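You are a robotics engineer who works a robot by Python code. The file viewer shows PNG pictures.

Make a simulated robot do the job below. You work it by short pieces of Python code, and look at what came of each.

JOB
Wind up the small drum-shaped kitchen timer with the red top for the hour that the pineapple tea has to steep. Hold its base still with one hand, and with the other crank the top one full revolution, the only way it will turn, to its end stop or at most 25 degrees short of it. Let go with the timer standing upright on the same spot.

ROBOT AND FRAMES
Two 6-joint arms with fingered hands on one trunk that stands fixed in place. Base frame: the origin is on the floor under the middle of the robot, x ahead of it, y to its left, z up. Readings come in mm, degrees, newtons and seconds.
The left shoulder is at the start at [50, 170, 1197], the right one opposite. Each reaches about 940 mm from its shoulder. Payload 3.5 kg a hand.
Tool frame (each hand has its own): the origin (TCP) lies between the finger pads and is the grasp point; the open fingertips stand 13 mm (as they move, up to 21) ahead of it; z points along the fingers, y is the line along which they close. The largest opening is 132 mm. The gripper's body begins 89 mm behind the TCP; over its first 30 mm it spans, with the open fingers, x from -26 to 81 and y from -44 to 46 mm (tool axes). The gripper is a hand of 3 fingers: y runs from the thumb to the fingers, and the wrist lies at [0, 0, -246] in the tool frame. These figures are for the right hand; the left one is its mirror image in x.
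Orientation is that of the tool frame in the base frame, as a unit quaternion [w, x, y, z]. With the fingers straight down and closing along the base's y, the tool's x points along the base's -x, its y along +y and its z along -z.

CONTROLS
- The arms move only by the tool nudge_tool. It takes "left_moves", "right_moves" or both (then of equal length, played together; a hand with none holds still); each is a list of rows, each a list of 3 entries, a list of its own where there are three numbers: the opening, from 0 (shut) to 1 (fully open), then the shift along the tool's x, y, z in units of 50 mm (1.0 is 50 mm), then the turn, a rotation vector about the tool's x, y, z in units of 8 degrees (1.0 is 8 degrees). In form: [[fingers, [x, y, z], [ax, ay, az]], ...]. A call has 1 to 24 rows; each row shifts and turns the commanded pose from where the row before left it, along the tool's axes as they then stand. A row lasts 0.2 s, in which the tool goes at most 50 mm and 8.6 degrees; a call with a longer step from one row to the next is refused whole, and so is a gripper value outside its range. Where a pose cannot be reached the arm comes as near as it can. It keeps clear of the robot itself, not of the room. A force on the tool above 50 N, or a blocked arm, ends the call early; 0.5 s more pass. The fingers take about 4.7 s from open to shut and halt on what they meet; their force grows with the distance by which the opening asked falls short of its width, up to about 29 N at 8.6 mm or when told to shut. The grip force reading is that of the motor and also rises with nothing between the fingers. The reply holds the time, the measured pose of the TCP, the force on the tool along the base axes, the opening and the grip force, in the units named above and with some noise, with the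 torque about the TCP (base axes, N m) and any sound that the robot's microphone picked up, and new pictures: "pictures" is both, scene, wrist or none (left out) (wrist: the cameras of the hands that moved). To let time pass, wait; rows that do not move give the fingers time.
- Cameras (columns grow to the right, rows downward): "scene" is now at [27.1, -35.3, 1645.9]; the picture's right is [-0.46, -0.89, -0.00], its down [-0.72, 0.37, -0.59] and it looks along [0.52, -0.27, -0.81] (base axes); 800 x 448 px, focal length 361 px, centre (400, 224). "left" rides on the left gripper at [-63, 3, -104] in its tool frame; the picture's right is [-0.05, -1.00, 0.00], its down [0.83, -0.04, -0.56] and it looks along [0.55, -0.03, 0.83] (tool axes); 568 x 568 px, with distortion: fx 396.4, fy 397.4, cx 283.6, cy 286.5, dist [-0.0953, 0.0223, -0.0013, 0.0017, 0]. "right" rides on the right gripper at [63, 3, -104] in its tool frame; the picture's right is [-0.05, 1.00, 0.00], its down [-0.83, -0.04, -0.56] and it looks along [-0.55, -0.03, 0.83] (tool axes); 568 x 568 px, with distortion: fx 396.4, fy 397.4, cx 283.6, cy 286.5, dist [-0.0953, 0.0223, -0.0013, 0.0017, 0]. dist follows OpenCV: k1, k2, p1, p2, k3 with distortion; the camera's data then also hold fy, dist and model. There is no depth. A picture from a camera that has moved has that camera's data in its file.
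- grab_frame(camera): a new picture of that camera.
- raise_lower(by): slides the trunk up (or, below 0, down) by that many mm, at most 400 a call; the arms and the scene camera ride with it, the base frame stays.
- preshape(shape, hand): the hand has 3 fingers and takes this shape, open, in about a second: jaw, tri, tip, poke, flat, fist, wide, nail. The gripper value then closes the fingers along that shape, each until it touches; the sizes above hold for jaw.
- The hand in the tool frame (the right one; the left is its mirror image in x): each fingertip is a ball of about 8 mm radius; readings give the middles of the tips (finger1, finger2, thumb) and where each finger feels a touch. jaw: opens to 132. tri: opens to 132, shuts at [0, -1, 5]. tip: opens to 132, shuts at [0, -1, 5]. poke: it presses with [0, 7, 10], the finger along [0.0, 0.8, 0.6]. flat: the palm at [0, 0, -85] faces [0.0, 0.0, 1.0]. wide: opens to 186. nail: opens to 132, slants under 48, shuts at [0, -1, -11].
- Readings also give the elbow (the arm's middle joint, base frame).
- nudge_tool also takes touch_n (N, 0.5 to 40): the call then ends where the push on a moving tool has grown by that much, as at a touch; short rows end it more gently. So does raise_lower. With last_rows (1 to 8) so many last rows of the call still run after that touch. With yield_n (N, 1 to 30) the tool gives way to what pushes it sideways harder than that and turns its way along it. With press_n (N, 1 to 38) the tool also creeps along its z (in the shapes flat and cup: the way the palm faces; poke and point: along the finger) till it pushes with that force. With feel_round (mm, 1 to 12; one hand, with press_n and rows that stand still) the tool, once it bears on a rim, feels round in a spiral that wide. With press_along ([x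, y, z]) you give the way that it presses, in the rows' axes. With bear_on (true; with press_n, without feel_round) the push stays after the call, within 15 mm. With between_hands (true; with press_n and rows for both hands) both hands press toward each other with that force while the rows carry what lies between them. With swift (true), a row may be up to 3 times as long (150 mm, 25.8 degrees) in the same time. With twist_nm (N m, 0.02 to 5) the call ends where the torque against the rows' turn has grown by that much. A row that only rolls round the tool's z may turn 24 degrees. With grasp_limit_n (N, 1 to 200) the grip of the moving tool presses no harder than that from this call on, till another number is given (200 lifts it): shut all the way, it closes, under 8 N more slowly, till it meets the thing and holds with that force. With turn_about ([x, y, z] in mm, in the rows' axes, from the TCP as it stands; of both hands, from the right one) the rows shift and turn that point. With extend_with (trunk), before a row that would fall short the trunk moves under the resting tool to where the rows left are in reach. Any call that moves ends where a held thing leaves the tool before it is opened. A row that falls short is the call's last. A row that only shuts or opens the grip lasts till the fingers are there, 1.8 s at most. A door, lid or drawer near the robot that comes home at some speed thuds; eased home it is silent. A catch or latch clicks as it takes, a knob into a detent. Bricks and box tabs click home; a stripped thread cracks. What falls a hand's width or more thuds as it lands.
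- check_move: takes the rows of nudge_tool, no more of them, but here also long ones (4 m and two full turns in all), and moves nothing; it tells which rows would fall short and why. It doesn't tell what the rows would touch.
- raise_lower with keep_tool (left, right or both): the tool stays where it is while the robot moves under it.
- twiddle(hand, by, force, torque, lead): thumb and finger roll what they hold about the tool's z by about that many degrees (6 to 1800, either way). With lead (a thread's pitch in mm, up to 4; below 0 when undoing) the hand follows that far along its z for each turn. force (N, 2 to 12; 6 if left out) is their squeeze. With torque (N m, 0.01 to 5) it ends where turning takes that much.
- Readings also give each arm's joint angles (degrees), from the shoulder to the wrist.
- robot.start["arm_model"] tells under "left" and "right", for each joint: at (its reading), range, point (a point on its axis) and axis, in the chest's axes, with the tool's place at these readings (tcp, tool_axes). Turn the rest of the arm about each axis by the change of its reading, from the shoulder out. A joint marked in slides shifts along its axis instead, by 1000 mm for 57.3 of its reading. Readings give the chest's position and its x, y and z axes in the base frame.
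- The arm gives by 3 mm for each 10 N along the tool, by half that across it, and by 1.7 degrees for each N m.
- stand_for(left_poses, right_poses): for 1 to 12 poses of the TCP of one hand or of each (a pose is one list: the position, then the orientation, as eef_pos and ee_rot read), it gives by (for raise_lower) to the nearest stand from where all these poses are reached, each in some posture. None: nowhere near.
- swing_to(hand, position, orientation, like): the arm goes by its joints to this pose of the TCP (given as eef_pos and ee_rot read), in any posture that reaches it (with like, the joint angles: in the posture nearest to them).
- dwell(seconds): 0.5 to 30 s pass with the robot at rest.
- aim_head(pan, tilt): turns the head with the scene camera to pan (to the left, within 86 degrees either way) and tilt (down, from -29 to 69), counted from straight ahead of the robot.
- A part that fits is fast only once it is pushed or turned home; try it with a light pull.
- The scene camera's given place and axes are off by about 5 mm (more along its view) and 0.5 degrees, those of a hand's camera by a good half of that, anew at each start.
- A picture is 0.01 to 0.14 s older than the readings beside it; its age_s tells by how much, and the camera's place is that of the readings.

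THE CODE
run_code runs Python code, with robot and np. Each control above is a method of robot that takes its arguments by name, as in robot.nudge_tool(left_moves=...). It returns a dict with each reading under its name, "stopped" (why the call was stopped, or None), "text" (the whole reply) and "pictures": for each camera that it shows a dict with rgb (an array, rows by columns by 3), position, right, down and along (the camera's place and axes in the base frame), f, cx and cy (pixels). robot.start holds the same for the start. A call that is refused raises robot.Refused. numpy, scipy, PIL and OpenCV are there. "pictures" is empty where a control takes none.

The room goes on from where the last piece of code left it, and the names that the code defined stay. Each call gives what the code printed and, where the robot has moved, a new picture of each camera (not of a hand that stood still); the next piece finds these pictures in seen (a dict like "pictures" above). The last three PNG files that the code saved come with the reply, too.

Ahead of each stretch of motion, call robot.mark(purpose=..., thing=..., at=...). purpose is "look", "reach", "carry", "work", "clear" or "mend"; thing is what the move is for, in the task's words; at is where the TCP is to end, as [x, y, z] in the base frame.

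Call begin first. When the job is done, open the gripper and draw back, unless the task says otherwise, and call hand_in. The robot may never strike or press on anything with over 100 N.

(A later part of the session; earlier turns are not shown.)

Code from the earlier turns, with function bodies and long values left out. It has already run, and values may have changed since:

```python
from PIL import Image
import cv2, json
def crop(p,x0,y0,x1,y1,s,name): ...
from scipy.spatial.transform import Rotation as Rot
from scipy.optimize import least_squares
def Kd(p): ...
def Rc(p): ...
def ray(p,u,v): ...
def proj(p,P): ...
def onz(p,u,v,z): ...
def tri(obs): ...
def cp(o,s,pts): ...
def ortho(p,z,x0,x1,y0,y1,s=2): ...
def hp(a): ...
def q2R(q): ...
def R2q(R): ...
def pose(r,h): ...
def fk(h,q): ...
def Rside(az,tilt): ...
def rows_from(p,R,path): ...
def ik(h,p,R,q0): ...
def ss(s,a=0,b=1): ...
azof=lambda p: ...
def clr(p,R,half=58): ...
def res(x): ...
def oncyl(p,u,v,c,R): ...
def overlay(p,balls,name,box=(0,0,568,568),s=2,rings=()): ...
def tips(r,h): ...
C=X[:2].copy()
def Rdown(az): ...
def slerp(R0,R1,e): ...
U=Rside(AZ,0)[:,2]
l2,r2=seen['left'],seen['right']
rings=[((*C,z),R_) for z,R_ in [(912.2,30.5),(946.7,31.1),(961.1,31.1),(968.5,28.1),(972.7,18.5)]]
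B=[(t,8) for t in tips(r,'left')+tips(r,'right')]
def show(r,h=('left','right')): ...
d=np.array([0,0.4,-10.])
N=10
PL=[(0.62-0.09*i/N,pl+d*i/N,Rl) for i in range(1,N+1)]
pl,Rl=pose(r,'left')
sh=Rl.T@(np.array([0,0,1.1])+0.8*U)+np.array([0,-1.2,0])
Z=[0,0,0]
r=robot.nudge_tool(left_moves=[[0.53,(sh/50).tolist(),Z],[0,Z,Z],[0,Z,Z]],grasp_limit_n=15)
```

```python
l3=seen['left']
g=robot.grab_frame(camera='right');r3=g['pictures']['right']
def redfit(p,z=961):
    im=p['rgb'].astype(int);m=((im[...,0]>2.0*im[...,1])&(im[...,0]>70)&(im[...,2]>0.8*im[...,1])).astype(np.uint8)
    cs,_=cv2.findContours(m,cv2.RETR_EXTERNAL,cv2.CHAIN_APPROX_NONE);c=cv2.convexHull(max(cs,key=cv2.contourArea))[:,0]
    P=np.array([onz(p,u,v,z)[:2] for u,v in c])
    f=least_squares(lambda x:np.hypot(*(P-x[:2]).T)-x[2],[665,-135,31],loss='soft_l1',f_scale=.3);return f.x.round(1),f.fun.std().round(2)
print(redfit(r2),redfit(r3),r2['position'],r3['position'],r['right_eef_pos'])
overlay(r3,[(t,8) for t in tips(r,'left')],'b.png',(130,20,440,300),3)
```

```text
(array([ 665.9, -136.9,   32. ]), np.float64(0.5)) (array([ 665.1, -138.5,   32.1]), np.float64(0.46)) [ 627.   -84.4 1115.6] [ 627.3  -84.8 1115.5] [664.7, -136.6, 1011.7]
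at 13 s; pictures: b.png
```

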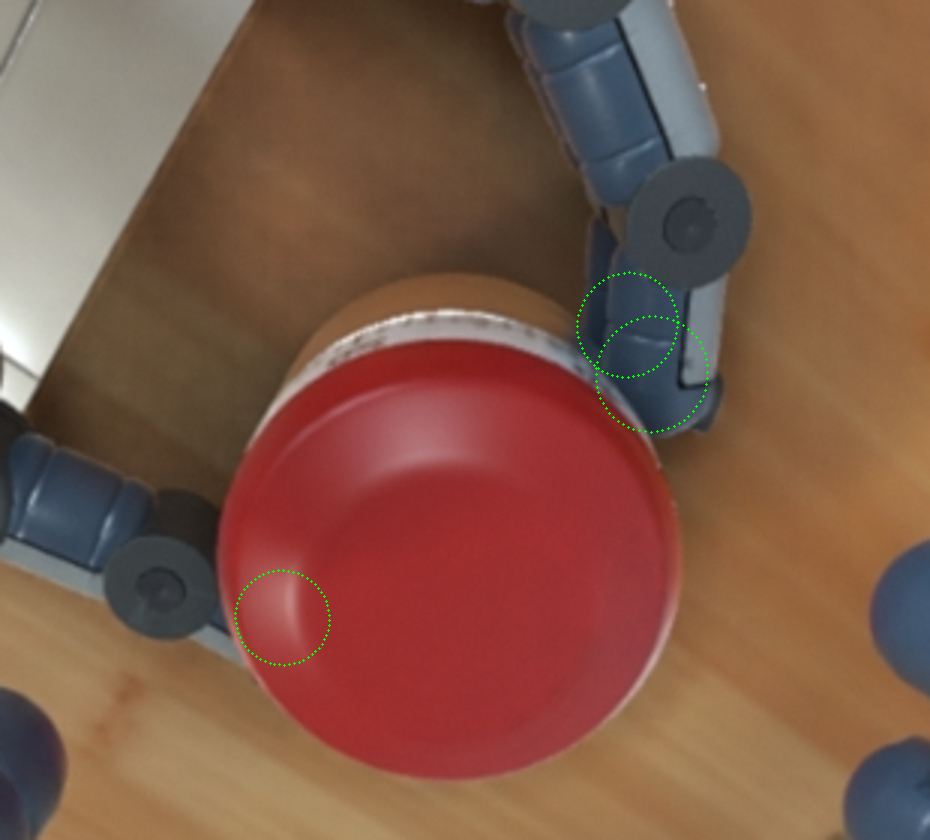

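```python
C2=np.array([664.6,-137.4])
pr,Rr=pose(r,'right');pr=np.array([664.55,-136.35,1011.75])
gr=np.r_[C2,967.3];N=6
PR=[(0.63-0.08*i/N,pr+(gr-pr)*ss(i/N),slerp(Rr,Rdown(40),i/N)) for i in range(1,N+1)]
robot.mark(purpose='reach',thing="kitchen timer's red top",at=gr.tolist())
r=robot.nudge_tool(right_moves=rows_from(pr,Rr,PR)+[[0,Z,Z],[0,Z,Z]],grasp_limit_n=15);show(r);print(np.round(tips(r,'right'),1),np.round(tips(r,'left'),1))
```

```text
t: 16.5
left_eef_pos: [660.4, -134.3, 929.2]
left_ee_rot: [0.669, 0.096, 0.732, -0.087]
left_contact_force: [-0.7, 0.3, -0.8]
left_mean force: [0.28, 0.07, 0.22]
left_ft_torque: [0.04, 0.0, -0.01]
left_opening: 56.1
left_gripper_force: 15.7
left_fingertips: [[-11.4, 34.6, 4.7], [12.6, 35.1, 4.8], [-0.3, -38.1, 3.9]]
left_touch: [[-12.3, 28.9, 5.5], [11.8, 29.5, 5.0], [0.3, -31.7, 3.7]]
left_joint angles: [-32.8, 61.1, 0.0, 5.0, 39.2, 29.3, 56.2]
right_eef_pos: [665.2, -135.0, 966.0]
right_ee_rot: [0.003, 0.423, 0.906, 0.0]
right_contact_force: [-1.0, -0.4, 0.0]
right_mean force: [-1.06, -0.46, -0.27]
right_ft_torque: [-0.01, 0.0, 0.04]
right_opening: 54.0
right_gripper_force: 14.7
right_fingertips: [[12.2, 33.3, 5.7], [-11.1, 33.7, 5.2], [-0.3, -38.0, 3.7]]
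right_touch: [[9.7, 28.2, 5.0], [-10.2, 29.1, 5.7], [0.5, -30.2, 3.6]]
right_joint angles: [-3.4, 91.4, 0.0, 11.2, -0.2, -91.2, -36.6]
right joints allow a turn about the tool's z of: [210.0, -130.0]
[[ 682.9 -104.3  960.3]
 [ 698.2 -121.9  960.9]
 [ 636.3 -159.6  962.2]] [[ 674.8 -102.3  940.2]
 [ 672.9 -101.3  916.3]
 [ 654.4 -172.1  929.1]]
at 17 s; pictures: scene, right
```

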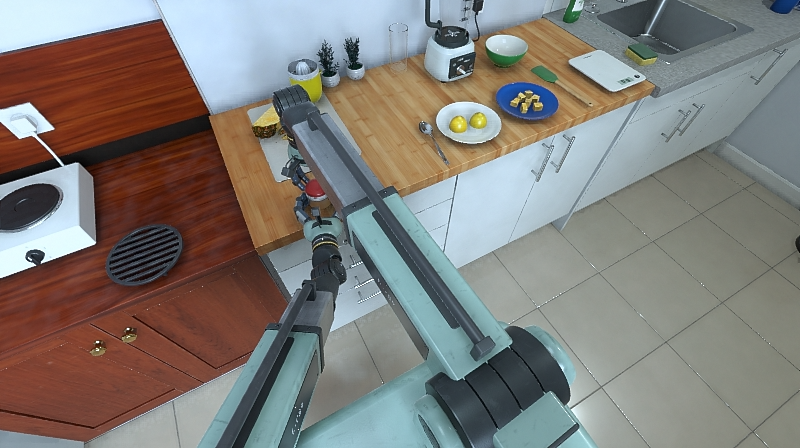

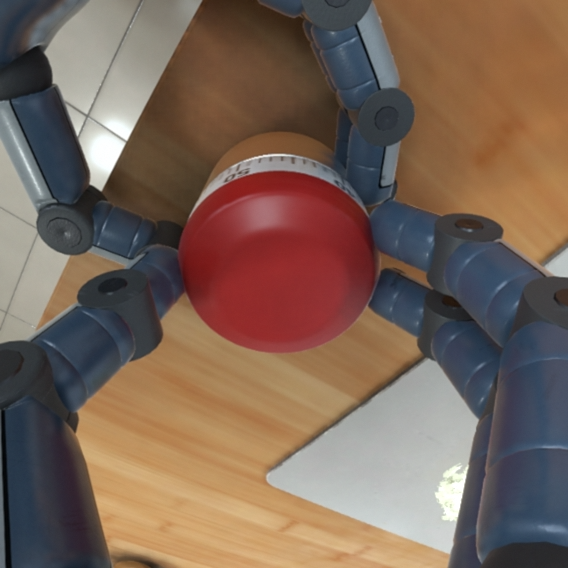

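```python
pr,Rr=pose(r,'right')
robot.mark(purpose='work',thing="kitchen timer's red top: wind it clockwise",at=pr.tolist())
r=robot.nudge_tool(right_moves=[[0,Z,[0,0,a/8]] for a in (6,10,14,15,15,15,15)],twist_nm=0.6,turn_about=[0,-1.2,0]);show(r);print(np.round(tips(r,'right'),1))
l4=robot.grab_frame(camera='left')['pictures']['left'];Image.fromarray(l4['rgb']).save('a.png')
```

```text
t: 18.5
left_eef_pos: [659.9, -134.6, 929.2]
left_ee_rot: [0.669, 0.096, 0.732, -0.086]
left_contact_force: [-1.3, -1.5, -0.5]
left_ft_torque: [0.05, -0.03, 0.0]
left_opening: 56.0
left_gripper_force: 14.8
left_fingertips: [[-12.0, 34.0, 5.0], [11.9, 34.1, 5.8], [-0.3, -38.1, 3.9]]
left_touch: [[-11.5, 28.7, 5.3], [12.2, 29.0, 4.5], [0.8, -31.4, 4.2]]
left_joint angles: [-32.9, 61.1, 0.0, 5.0, 39.1, 29.3, 56.2]
right_eef_pos: [664.7, -136.1, 965.5]
right_ee_rot: [0.002, 0.939, 0.344, 0.002]
right_contact_force: [2.2, 0.9, 0.1]
right_ft_torque: [-0.02, -0.03, 0.03]
right_opening: 53.9
right_gripper_force: 14.9
right_fingertips: [[12.2, 33.3, 5.7], [-11.1, 33.7, 5.2], [-0.2, -37.1, 3.8]]
right_touch: [[9.4, 28.0, 5.2], [-10.9, 29.0, 4.5], [-0.1, -30.8, 4.3]]
right_joint angles: [-3.1, 91.4, 0.0, 11.2, -0.1, -91.2, 52.9]
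right joints allow a turn about the tool's z of: [120.0, -220.0]
[[ 695.6 -153.7  960. ]
 [ 678.  -169.   960.4]
 [ 640.6 -107.9  961.5]]
at 19 s; pictures: scene, right, a.png
```

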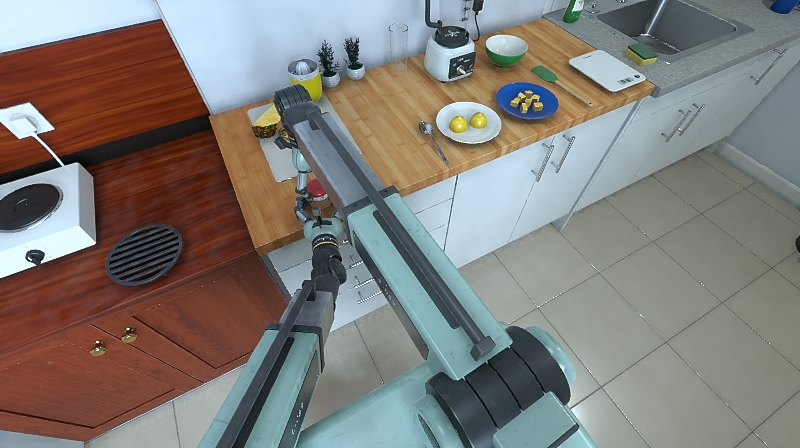

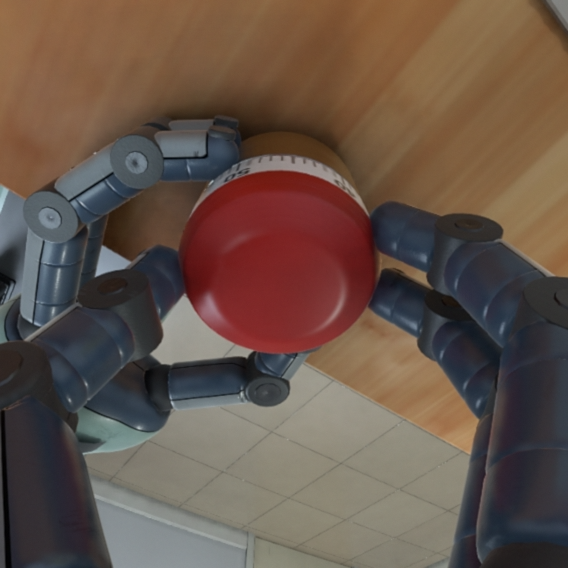

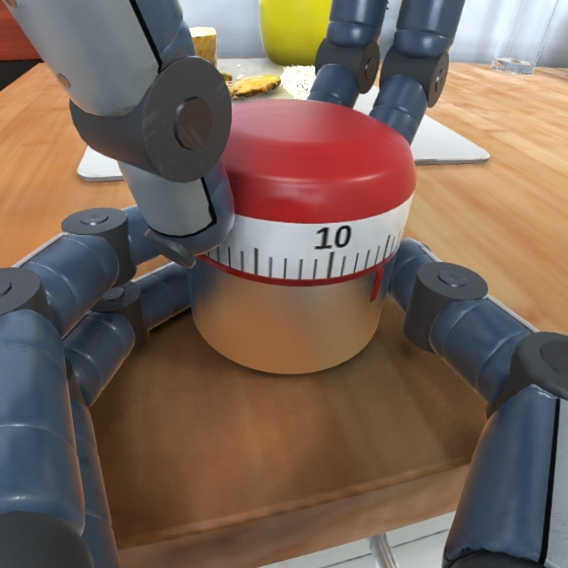

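```python
rows=[[0,Z,[0,0,a/8]] for a in (10,12,12,14,15,15,11,6)]
rows[0][1]=[0,0,-0.7/50]
r=robot.nudge_tool(right_moves=rows,twist_nm=0.4,turn_about=[0,-0.8,0]);print(r['stopped']);show(r);print(np.round(tips(r,'right'),1))
l5=robot.grab_frame(camera='left')['pictures']['left'];Image.fromarray(l5['rgb']).save('a.png')
```

```text
None
t: 20.6
left_eef_pos: [660.3, -134.3, 929.2]
left_ee_rot: [0.67, 0.096, 0.732, -0.086]
left_contact_force: [0.2, 1.0, 0.3]
left_ft_torque: [0.03, -0.01, -0.02]
left_opening: 55.4
left_gripper_force: 15.3
left_fingertips: [[-12.0, 34.0, 5.0], [11.9, 35.0, 6.1], [-0.3, -38.1, 3.9]]
left_touch: [[-11.6, 29.2, 4.9], [12.5, 28.9, 4.8], [0.3, -32.0, 3.5]]
left_joint angles: [-32.8, 61.1, 0.0, 5.0, 39.1, 29.3, 56.2]
right_eef_pos: [663.3, -138.3, 965.0]
right_ee_rot: [0.0, 0.888, -0.459, 0.003]
right_contact_force: [-0.2, 0.4, 0.5]
right_ft_torque: [0.01, 0.01, 0.02]
right_opening: 53.9
right_gripper_force: 14.3
right_fingertips: [[12.2, 33.3, 5.7], [-11.1, 33.7, 5.2], [-0.2, -37.1, 3.8]]
right_touch: [[9.7, 27.7, 4.8], [-10.2, 28.3, 5.8], [-0.4, -31.0, 3.7]]
right_joint angles: [-3.1, 91.4, 0.0, 11.1, -0.2, -91.3, 147.9]
right joints allow a turn about the tool's z of: [20.0, -320.0]
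[[ 643.2 -167.5  959.3]
 [ 629.4 -148.7  959.6]
 [ 693.5 -116.7  961.3]]
at 21 s; pictures: scene, right, a.png
```

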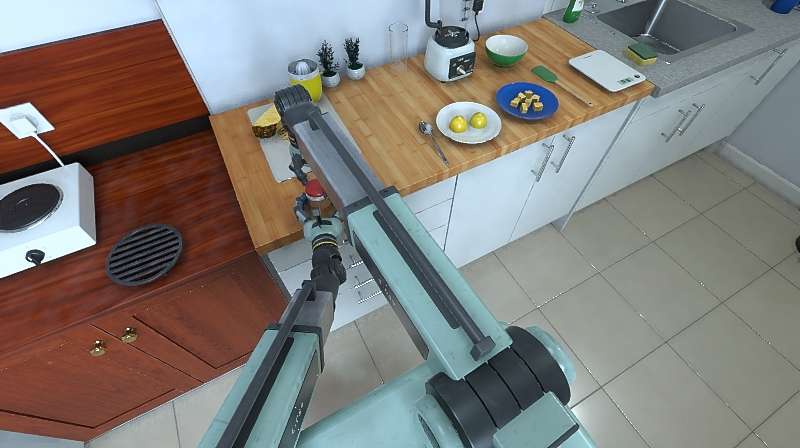

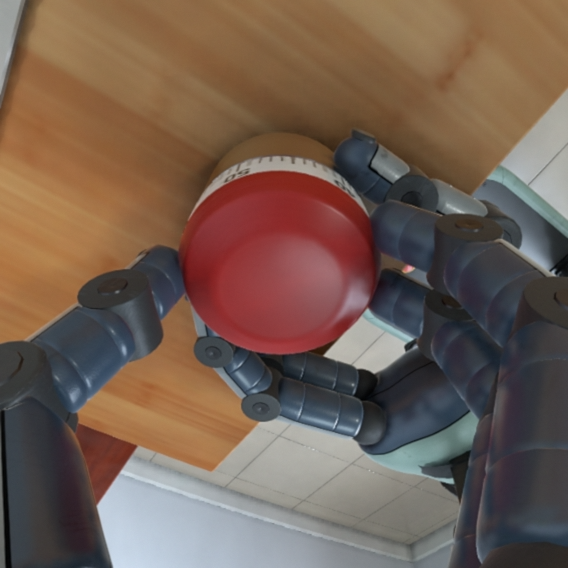

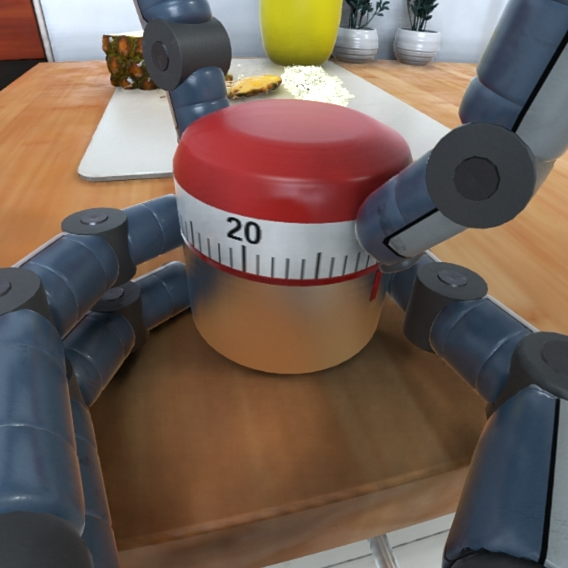

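```python
pr,Rr=pose(r,'right')
gr=np.array([664.4,-137.2,966.0])
robot.mark(purpose='reach',thing="kitchen timer's red top: new grip for the second half turn",at=gr.tolist())
steps=np.array([0,10,18,22,22,22,22,22,20,14,8]);cum=np.cumsum(steps);up=[0,4,6,6,6,6,6,6,4,2,0]
rows=[];R=Rr;p=pr
for a,c,u in zip(steps,cum,up):
    p2=pr+(gr-pr)*c/cum[-1]+[0,0,u]
    rows.append([0.55,(R.T@(p2-p)/50).tolist(),[0,0,-float(a)/8]]);p=p2;R=R@Rot.from_rotvec([0,0,-np.radians(a)]).as_matrix()
try:
    r=robot.nudge_tool(right_moves=rows+[[0,Z,Z],[0,Z,Z]],grasp_limit_n=15)
    print(r['stopped']);show(r);print(np.round(tips(r,'right'),1))
    l6=robot.grab_frame(camera='left')['pictures']['left'];Image.fromarray(l6['rgb']).save('a.png')
except robot.Refused as e: print('refused',e)
```

```text
refused row 2 steps farther than a row can; nothing moved
at 21 s; pictures: scene
```

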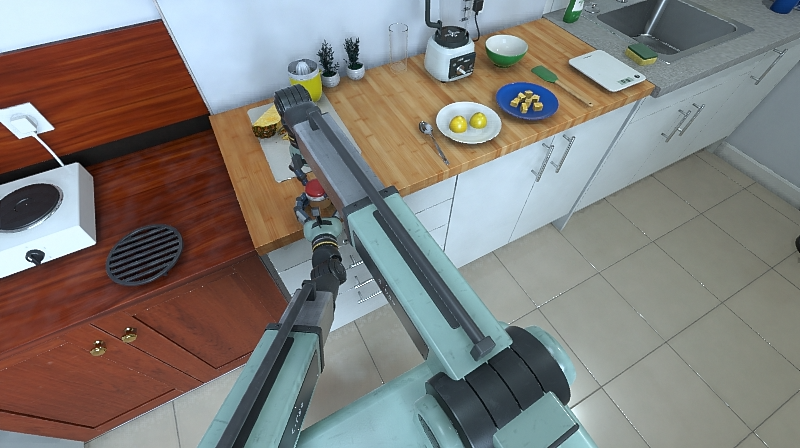

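```python
steps=[0,8,16,22,23,23,23,22,22,15,8]
rows=[];R=Rr
for i,a in enumerate(steps):
    d=(gr-pr)+[0,0,5] if i==1 else (np.array([0,0,-5.]) if i==len(steps)-1 else np.zeros(3))
    rows.append([0.55,(R.T@d/50).tolist(),[0,0,-a/8]]);R=R@Rot.from_rotvec([0,0,-np.radians(a)]).as_matrix()
print(sum(steps))
r=robot.nudge_tool(right_moves=rows+[[0,Z,Z],[0,Z,Z]],grasp_limit_n=15)
print(r['stopped']);show(r);print(np.round(tips(r,'right'),1))
l6=robot.grab_frame(camera='left')['pictures']['left'];Image.fromarray(l6['rgb']).save('a.png')
```

```text
182
None
t: 25.4
left_eef_pos: [660.6, -134.3, 929.3]
left_ee_rot: [0.669, 0.095, 0.733, -0.086]
left_contact_force: [1.3, 1.0, 0.7]
left_mean force: [0.28, 0.63, 0.62]
left_ft_torque: [0.01, -0.02, 0.0]
left_opening: 55.4
left_gripper_force: 15.0
left_fingertips: [[-12.1, 34.7, 6.3], [11.9, 35.0, 6.1], [-0.3, -38.1, 3.9]]
left_touch: [[-13.1, 29.0, 5.5], [11.7, 29.0, 5.0], [-0.2, -31.8, 3.4]]
left_joint angles: [-32.8, 61.1, 0.0, 5.0, 39.3, 29.3, 56.2]
right_eef_pos: [665.3, -134.9, 965.6]
right_ee_rot: [0.0, 0.445, 0.896, 0.001]
right_contact_force: [-0.5, -0.3, 0.3]
right_mean force: [-0.97, -0.74, 0.06]
right_ft_torque: [0.0, 0.04, -0.04]
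right_opening: 54.2
right_gripper_force: 15.0
right_fingertips: [[11.8, 34.2, 5.1], [-11.1, 33.7, 5.2], [-0.2, -37.1, 3.8]]
right_touch: [[9.9, 30.3, 5.2], [-9.9, 29.3, 4.9], [0.1, -30.8, 3.8]]
right_joint angles: [-3.1, 91.4, 0.0, 11.2, 0.2, -91.3, -34.1]
right joints allow a turn about the tool's z of: [200.0, -130.0]
[[ 685.4 -104.8  960.6]
 [ 698.9 -123.4  960.5]
 [ 635.9 -157.5  961.7]]
at 25 s; pictures: scene, right, a.png
```

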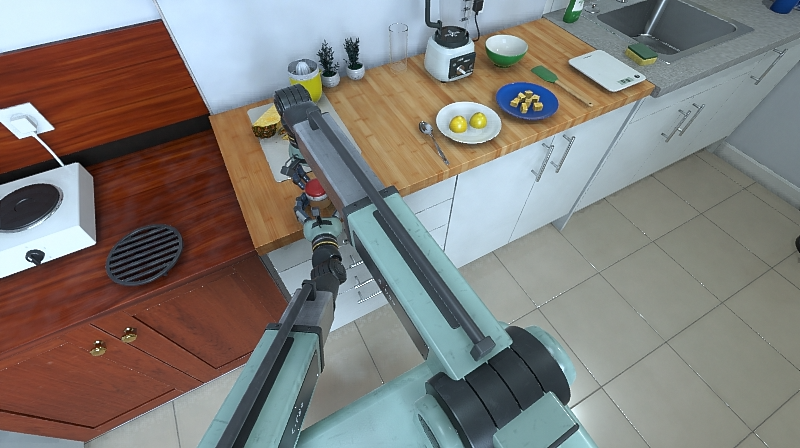

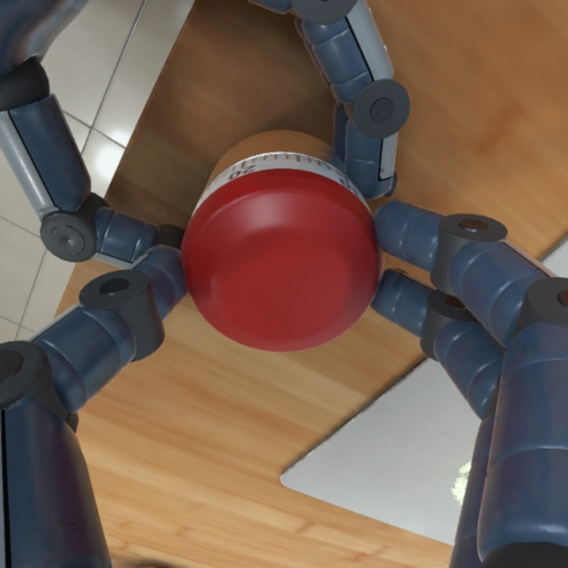

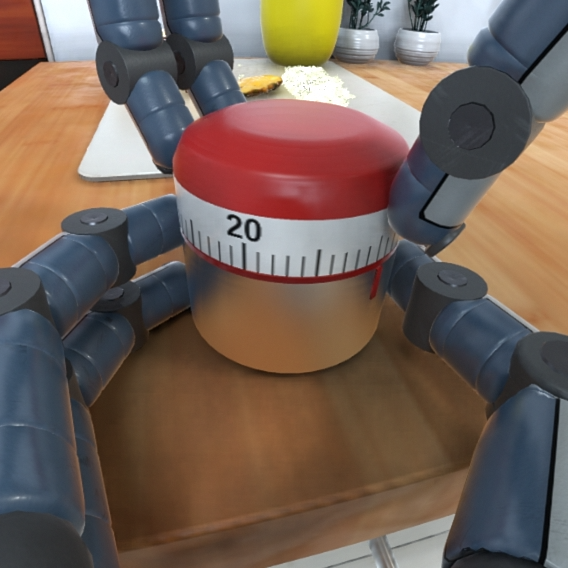

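```python
pr,Rr=pose(r,'right');q7a=r['right_joint angles'][6]
robot.mark(purpose='work',thing="kitchen timer's red top: wind it on to the end stop",at=pr.tolist())
steps=[6,11,15,15,15,15,15,15,15,13,11,8,6,4,3,2,2,1];print(sum(steps))
r=robot.nudge_tool(right_moves=[[0,Z,[0,0,a/8]] for a in steps],twist_nm=0.2,turn_about=[0,-0.9,0]);print(r['stopped']);show(r)
print('turned',r['right_joint angles'][6]-q7a)
l7=robot.grab_frame(camera='left')['pictures']['left'];crop(l7,140,80,460,400,3,'a.png')
```

```text
172
None
t: 29.4
left_eef_pos: [660.1, -134.5, 929.3]
left_ee_rot: [0.67, 0.096, 0.731, -0.086]
left_contact_force: [-0.8, -0.3, 1.9]
left_ft_torque: [0.06, -0.04, -0.07]
left_opening: 55.4
left_gripper_force: 14.4
left_fingertips: [[-12.3, 33.4, 5.2], [11.9, 35.0, 6.1], [-0.3, -38.1, 3.9]]
left_touch: [[-11.9, 29.0, 4.6], [11.4, 29.3, 5.6], [0.2, -32.2, 3.8]]
left_joint angles: [-32.8, 61.1, 0.0, 5.0, 39.0, 29.3, 56.3]
right_eef_pos: [663.2, -136.4, 966.7]
right_ee_rot: [0.001, 0.925, -0.38, 0.002]
right_contact_force: [0.4, 0.2, 0.1]
right_ft_torque: [0.01, 0.02, 0.04]
right_opening: 53.6
right_gripper_force: 15.1
right_fingertips: [[11.8, 34.2, 5.1], [-11.1, 33.7, 5.2], [-0.2, -37.1, 3.8]]
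right_touch: [[9.6, 28.4, 4.5], [-10.3, 29.3, 4.7], [0.1, -31.7, 4.1]]
right_joint angles: [-3.2, 91.5, 0.0, 11.1, -0.2, -91.4, 137.8]
right joints allow a turn about the tool's z of: [30.0, -310.0]
turned 171.9
at 29 s; pictures: scene, right, a.png
```

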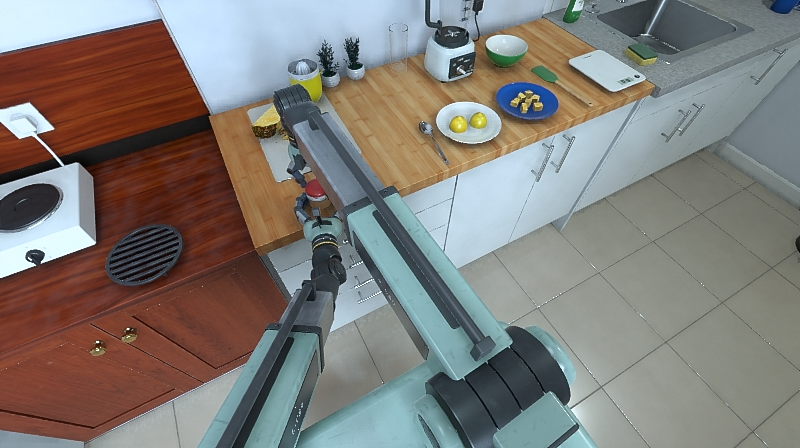

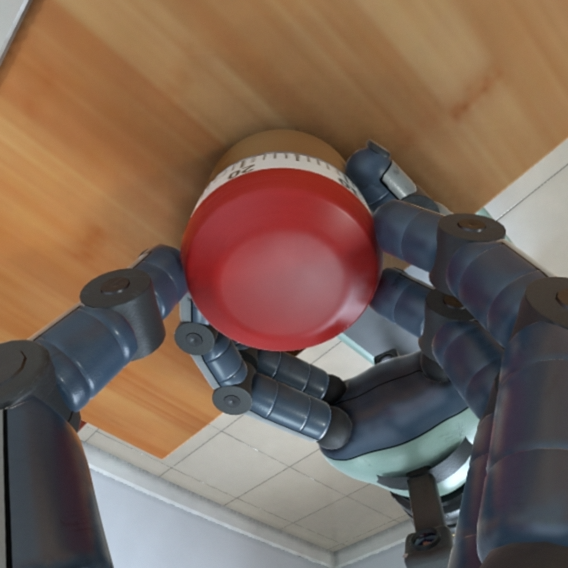

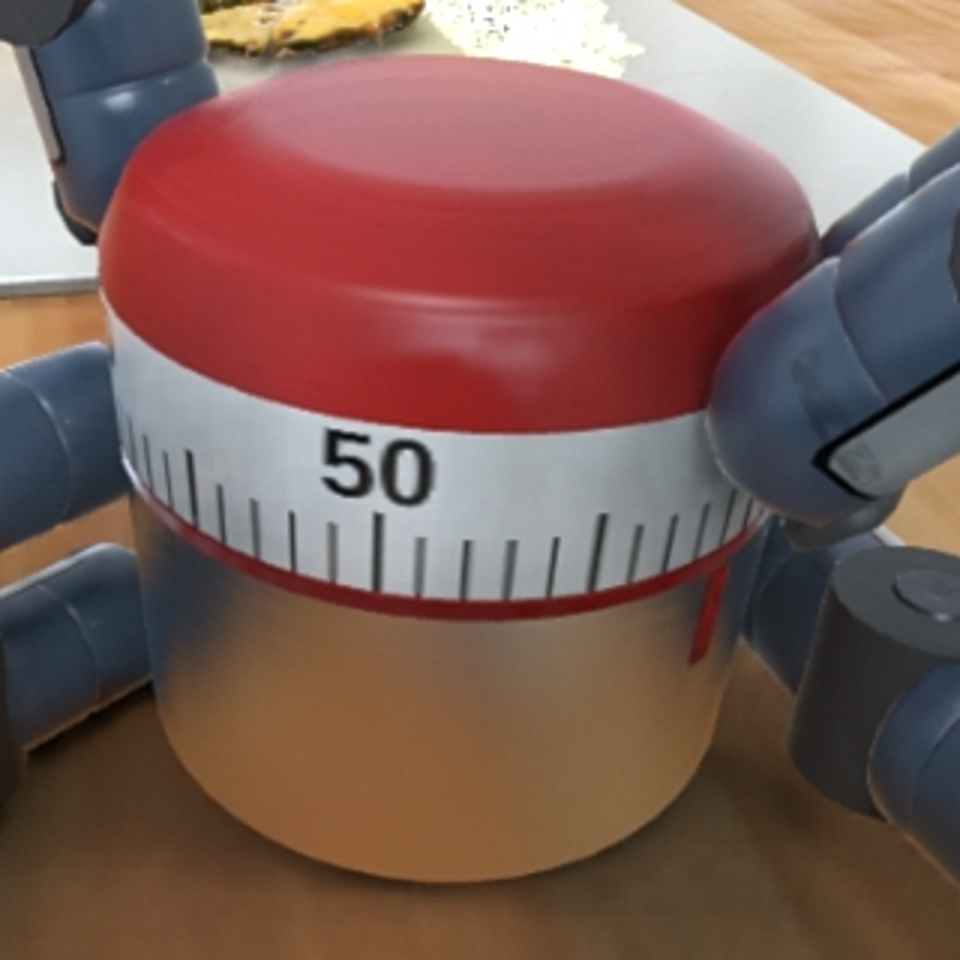

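```python
pr,Rr=pose(r,'right');pl,Rl=pose(r,'left')
er=pr+[0,-50,140];el=pl-110*U+[0,0,35]
N=9
PR=[(0.6+0.3*i/N,pr+np.array([0,-50*ss(i/N,.35,1),140*ss(i/N)]),Rr) for i in range(1,N+1)]
el=pl-68*U+[0,0,22]
PL=[(0.62+0.3*i/N,pl+(el-pl)*ss(i/N),Rl) for i in range(1,N+1)]
a=[[0.62,Z,Z]]+rows_from(pl,Rl,PL);b=[[0.6,Z,Z]]+rows_from(pr,Rr,PR)
t=robot.check_move(left_moves=a,right_moves=b)['text'];print(t)
if t.startswith('every row'):
    robot.mark(purpose='clear',thing="kitchen timer",at=er.tolist())
    r=robot.nudge_tool(right_moves=[[0.55,Z,Z]])
    r=robot.nudge_tool(left_moves=a,right_moves=b);print(r['stopped']);show(r)
```

```text
every row is in reach
left fingertips at the last pose, as now bent (base frame): [[609.0, -86.0, 963.0], [607.0, -84.0, 939.0], [589.0, -155.0, 951.0]]
right fingertips at the last pose, as now bent (base frame): [[648.0, -220.0, 1102.0], [631.0, -203.0, 1102.0], [690.0, -161.0, 1103.0]]
None
t: 33.8
left_eef_pos: [593.3, -117.2, 949.7]
left_ee_rot: [0.668, 0.096, 0.733, -0.087]
left_contact_force: [-0.4, -0.4, 0.1]
left_ft_torque: [0.0, -0.02, 0.01]
left_opening: 121.5
left_gripper_force: 0.1
left_fingertips: [[-12.4, 67.7, 5.8], [11.7, 68.6, 5.2], [-0.2, -70.0, 3.5]]
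left_joint angles: [-36.2, 59.6, 0.0, 1.2, 42.9, 32.3, 53.8]
right_eef_pos: [664.2, -186.6, 1107.7]
right_ee_rot: [0.001, 0.925, -0.381, 0.002]
right_contact_force: [0.8, -0.2, -0.2]
right_ft_torque: [0.01, -0.01, -0.01]
right_opening: 117.7
right_gripper_force: 0.1
right_fingertips: [[11.9, 67.8, 4.9], [-11.4, 67.4, 5.1], [-0.8, -68.8, 4.1]]
right_joint angles: [1.5, 104.4, 0.0, 12.3, -0.2, -104.3, 133.2]
left joints allow a turn about the tool's z of: [220.0, -120.0]
right joints allow a turn about the tool's z of: [40.0, -300.0]
at 34 s; pictures: scene, right, left
```

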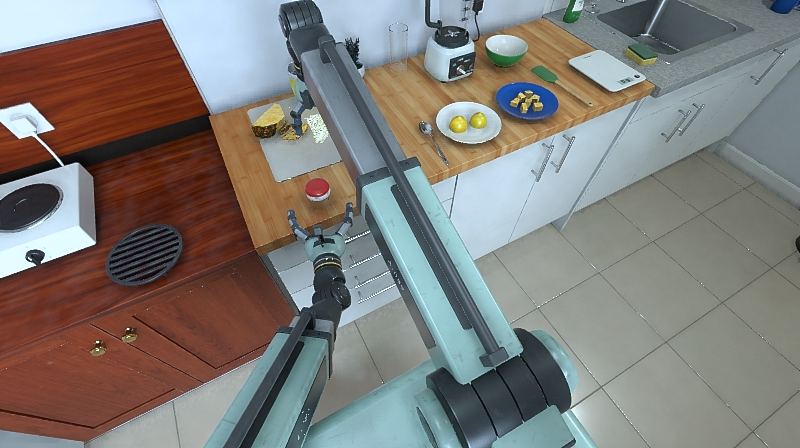

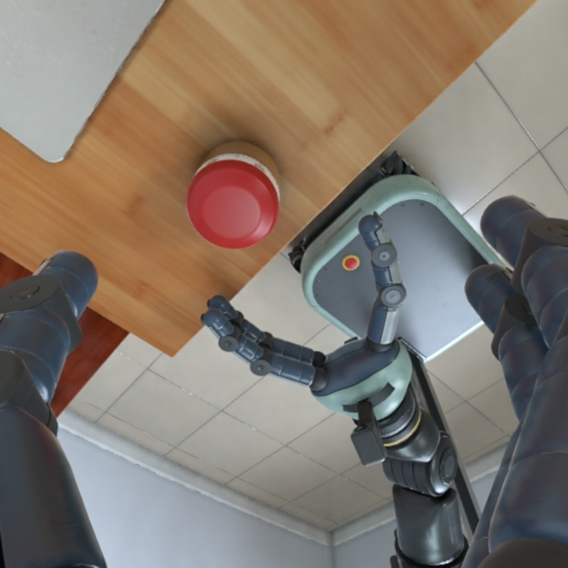

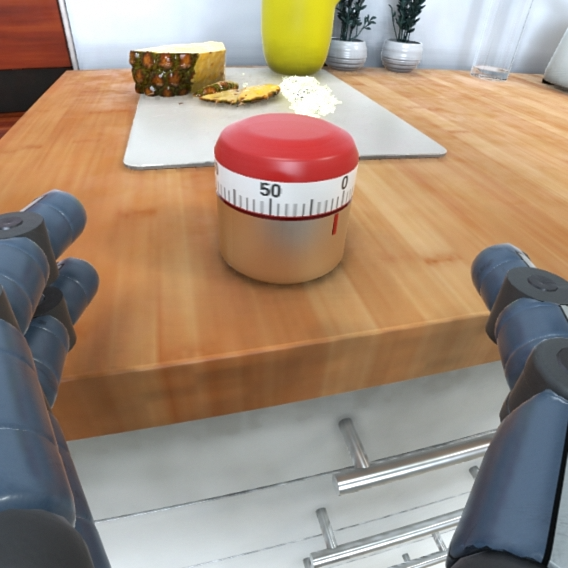

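```python
l8=seen['left'];print(redfit(seen['right']),redfit(r2))
for n,pt in dict(ptr=(336.5,215),fifty=(271,212),t55=(311,212)).items(): print(n,oncyl(l8,*pt,np.array([664.3,-136.5]),31.4))
crop(l8,200,100,380,295,5,'a.png')
```

```text
(array([ 663.5, -134.1,   31.1]), np.float64(0.51)) (array([ 665.9, -136.9,   32. ]), np.float64(0.5))
ptr (np.float64(213.3), np.float64(943.0))
fifty (np.float64(157.5), np.float64(948.4))
t55 (np.float64(186.9), np.float64(948.2))
at 34 s; pictures: a.png
```

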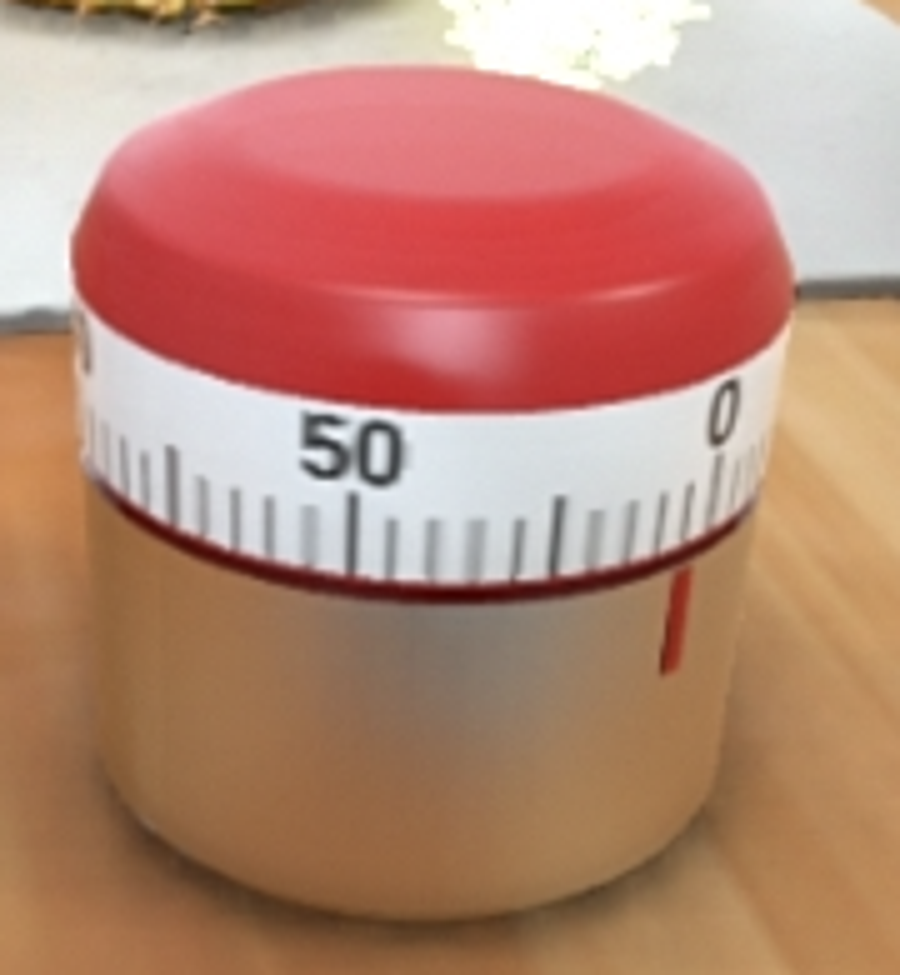

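Request:
hand_in()

```text
Handed in.
```

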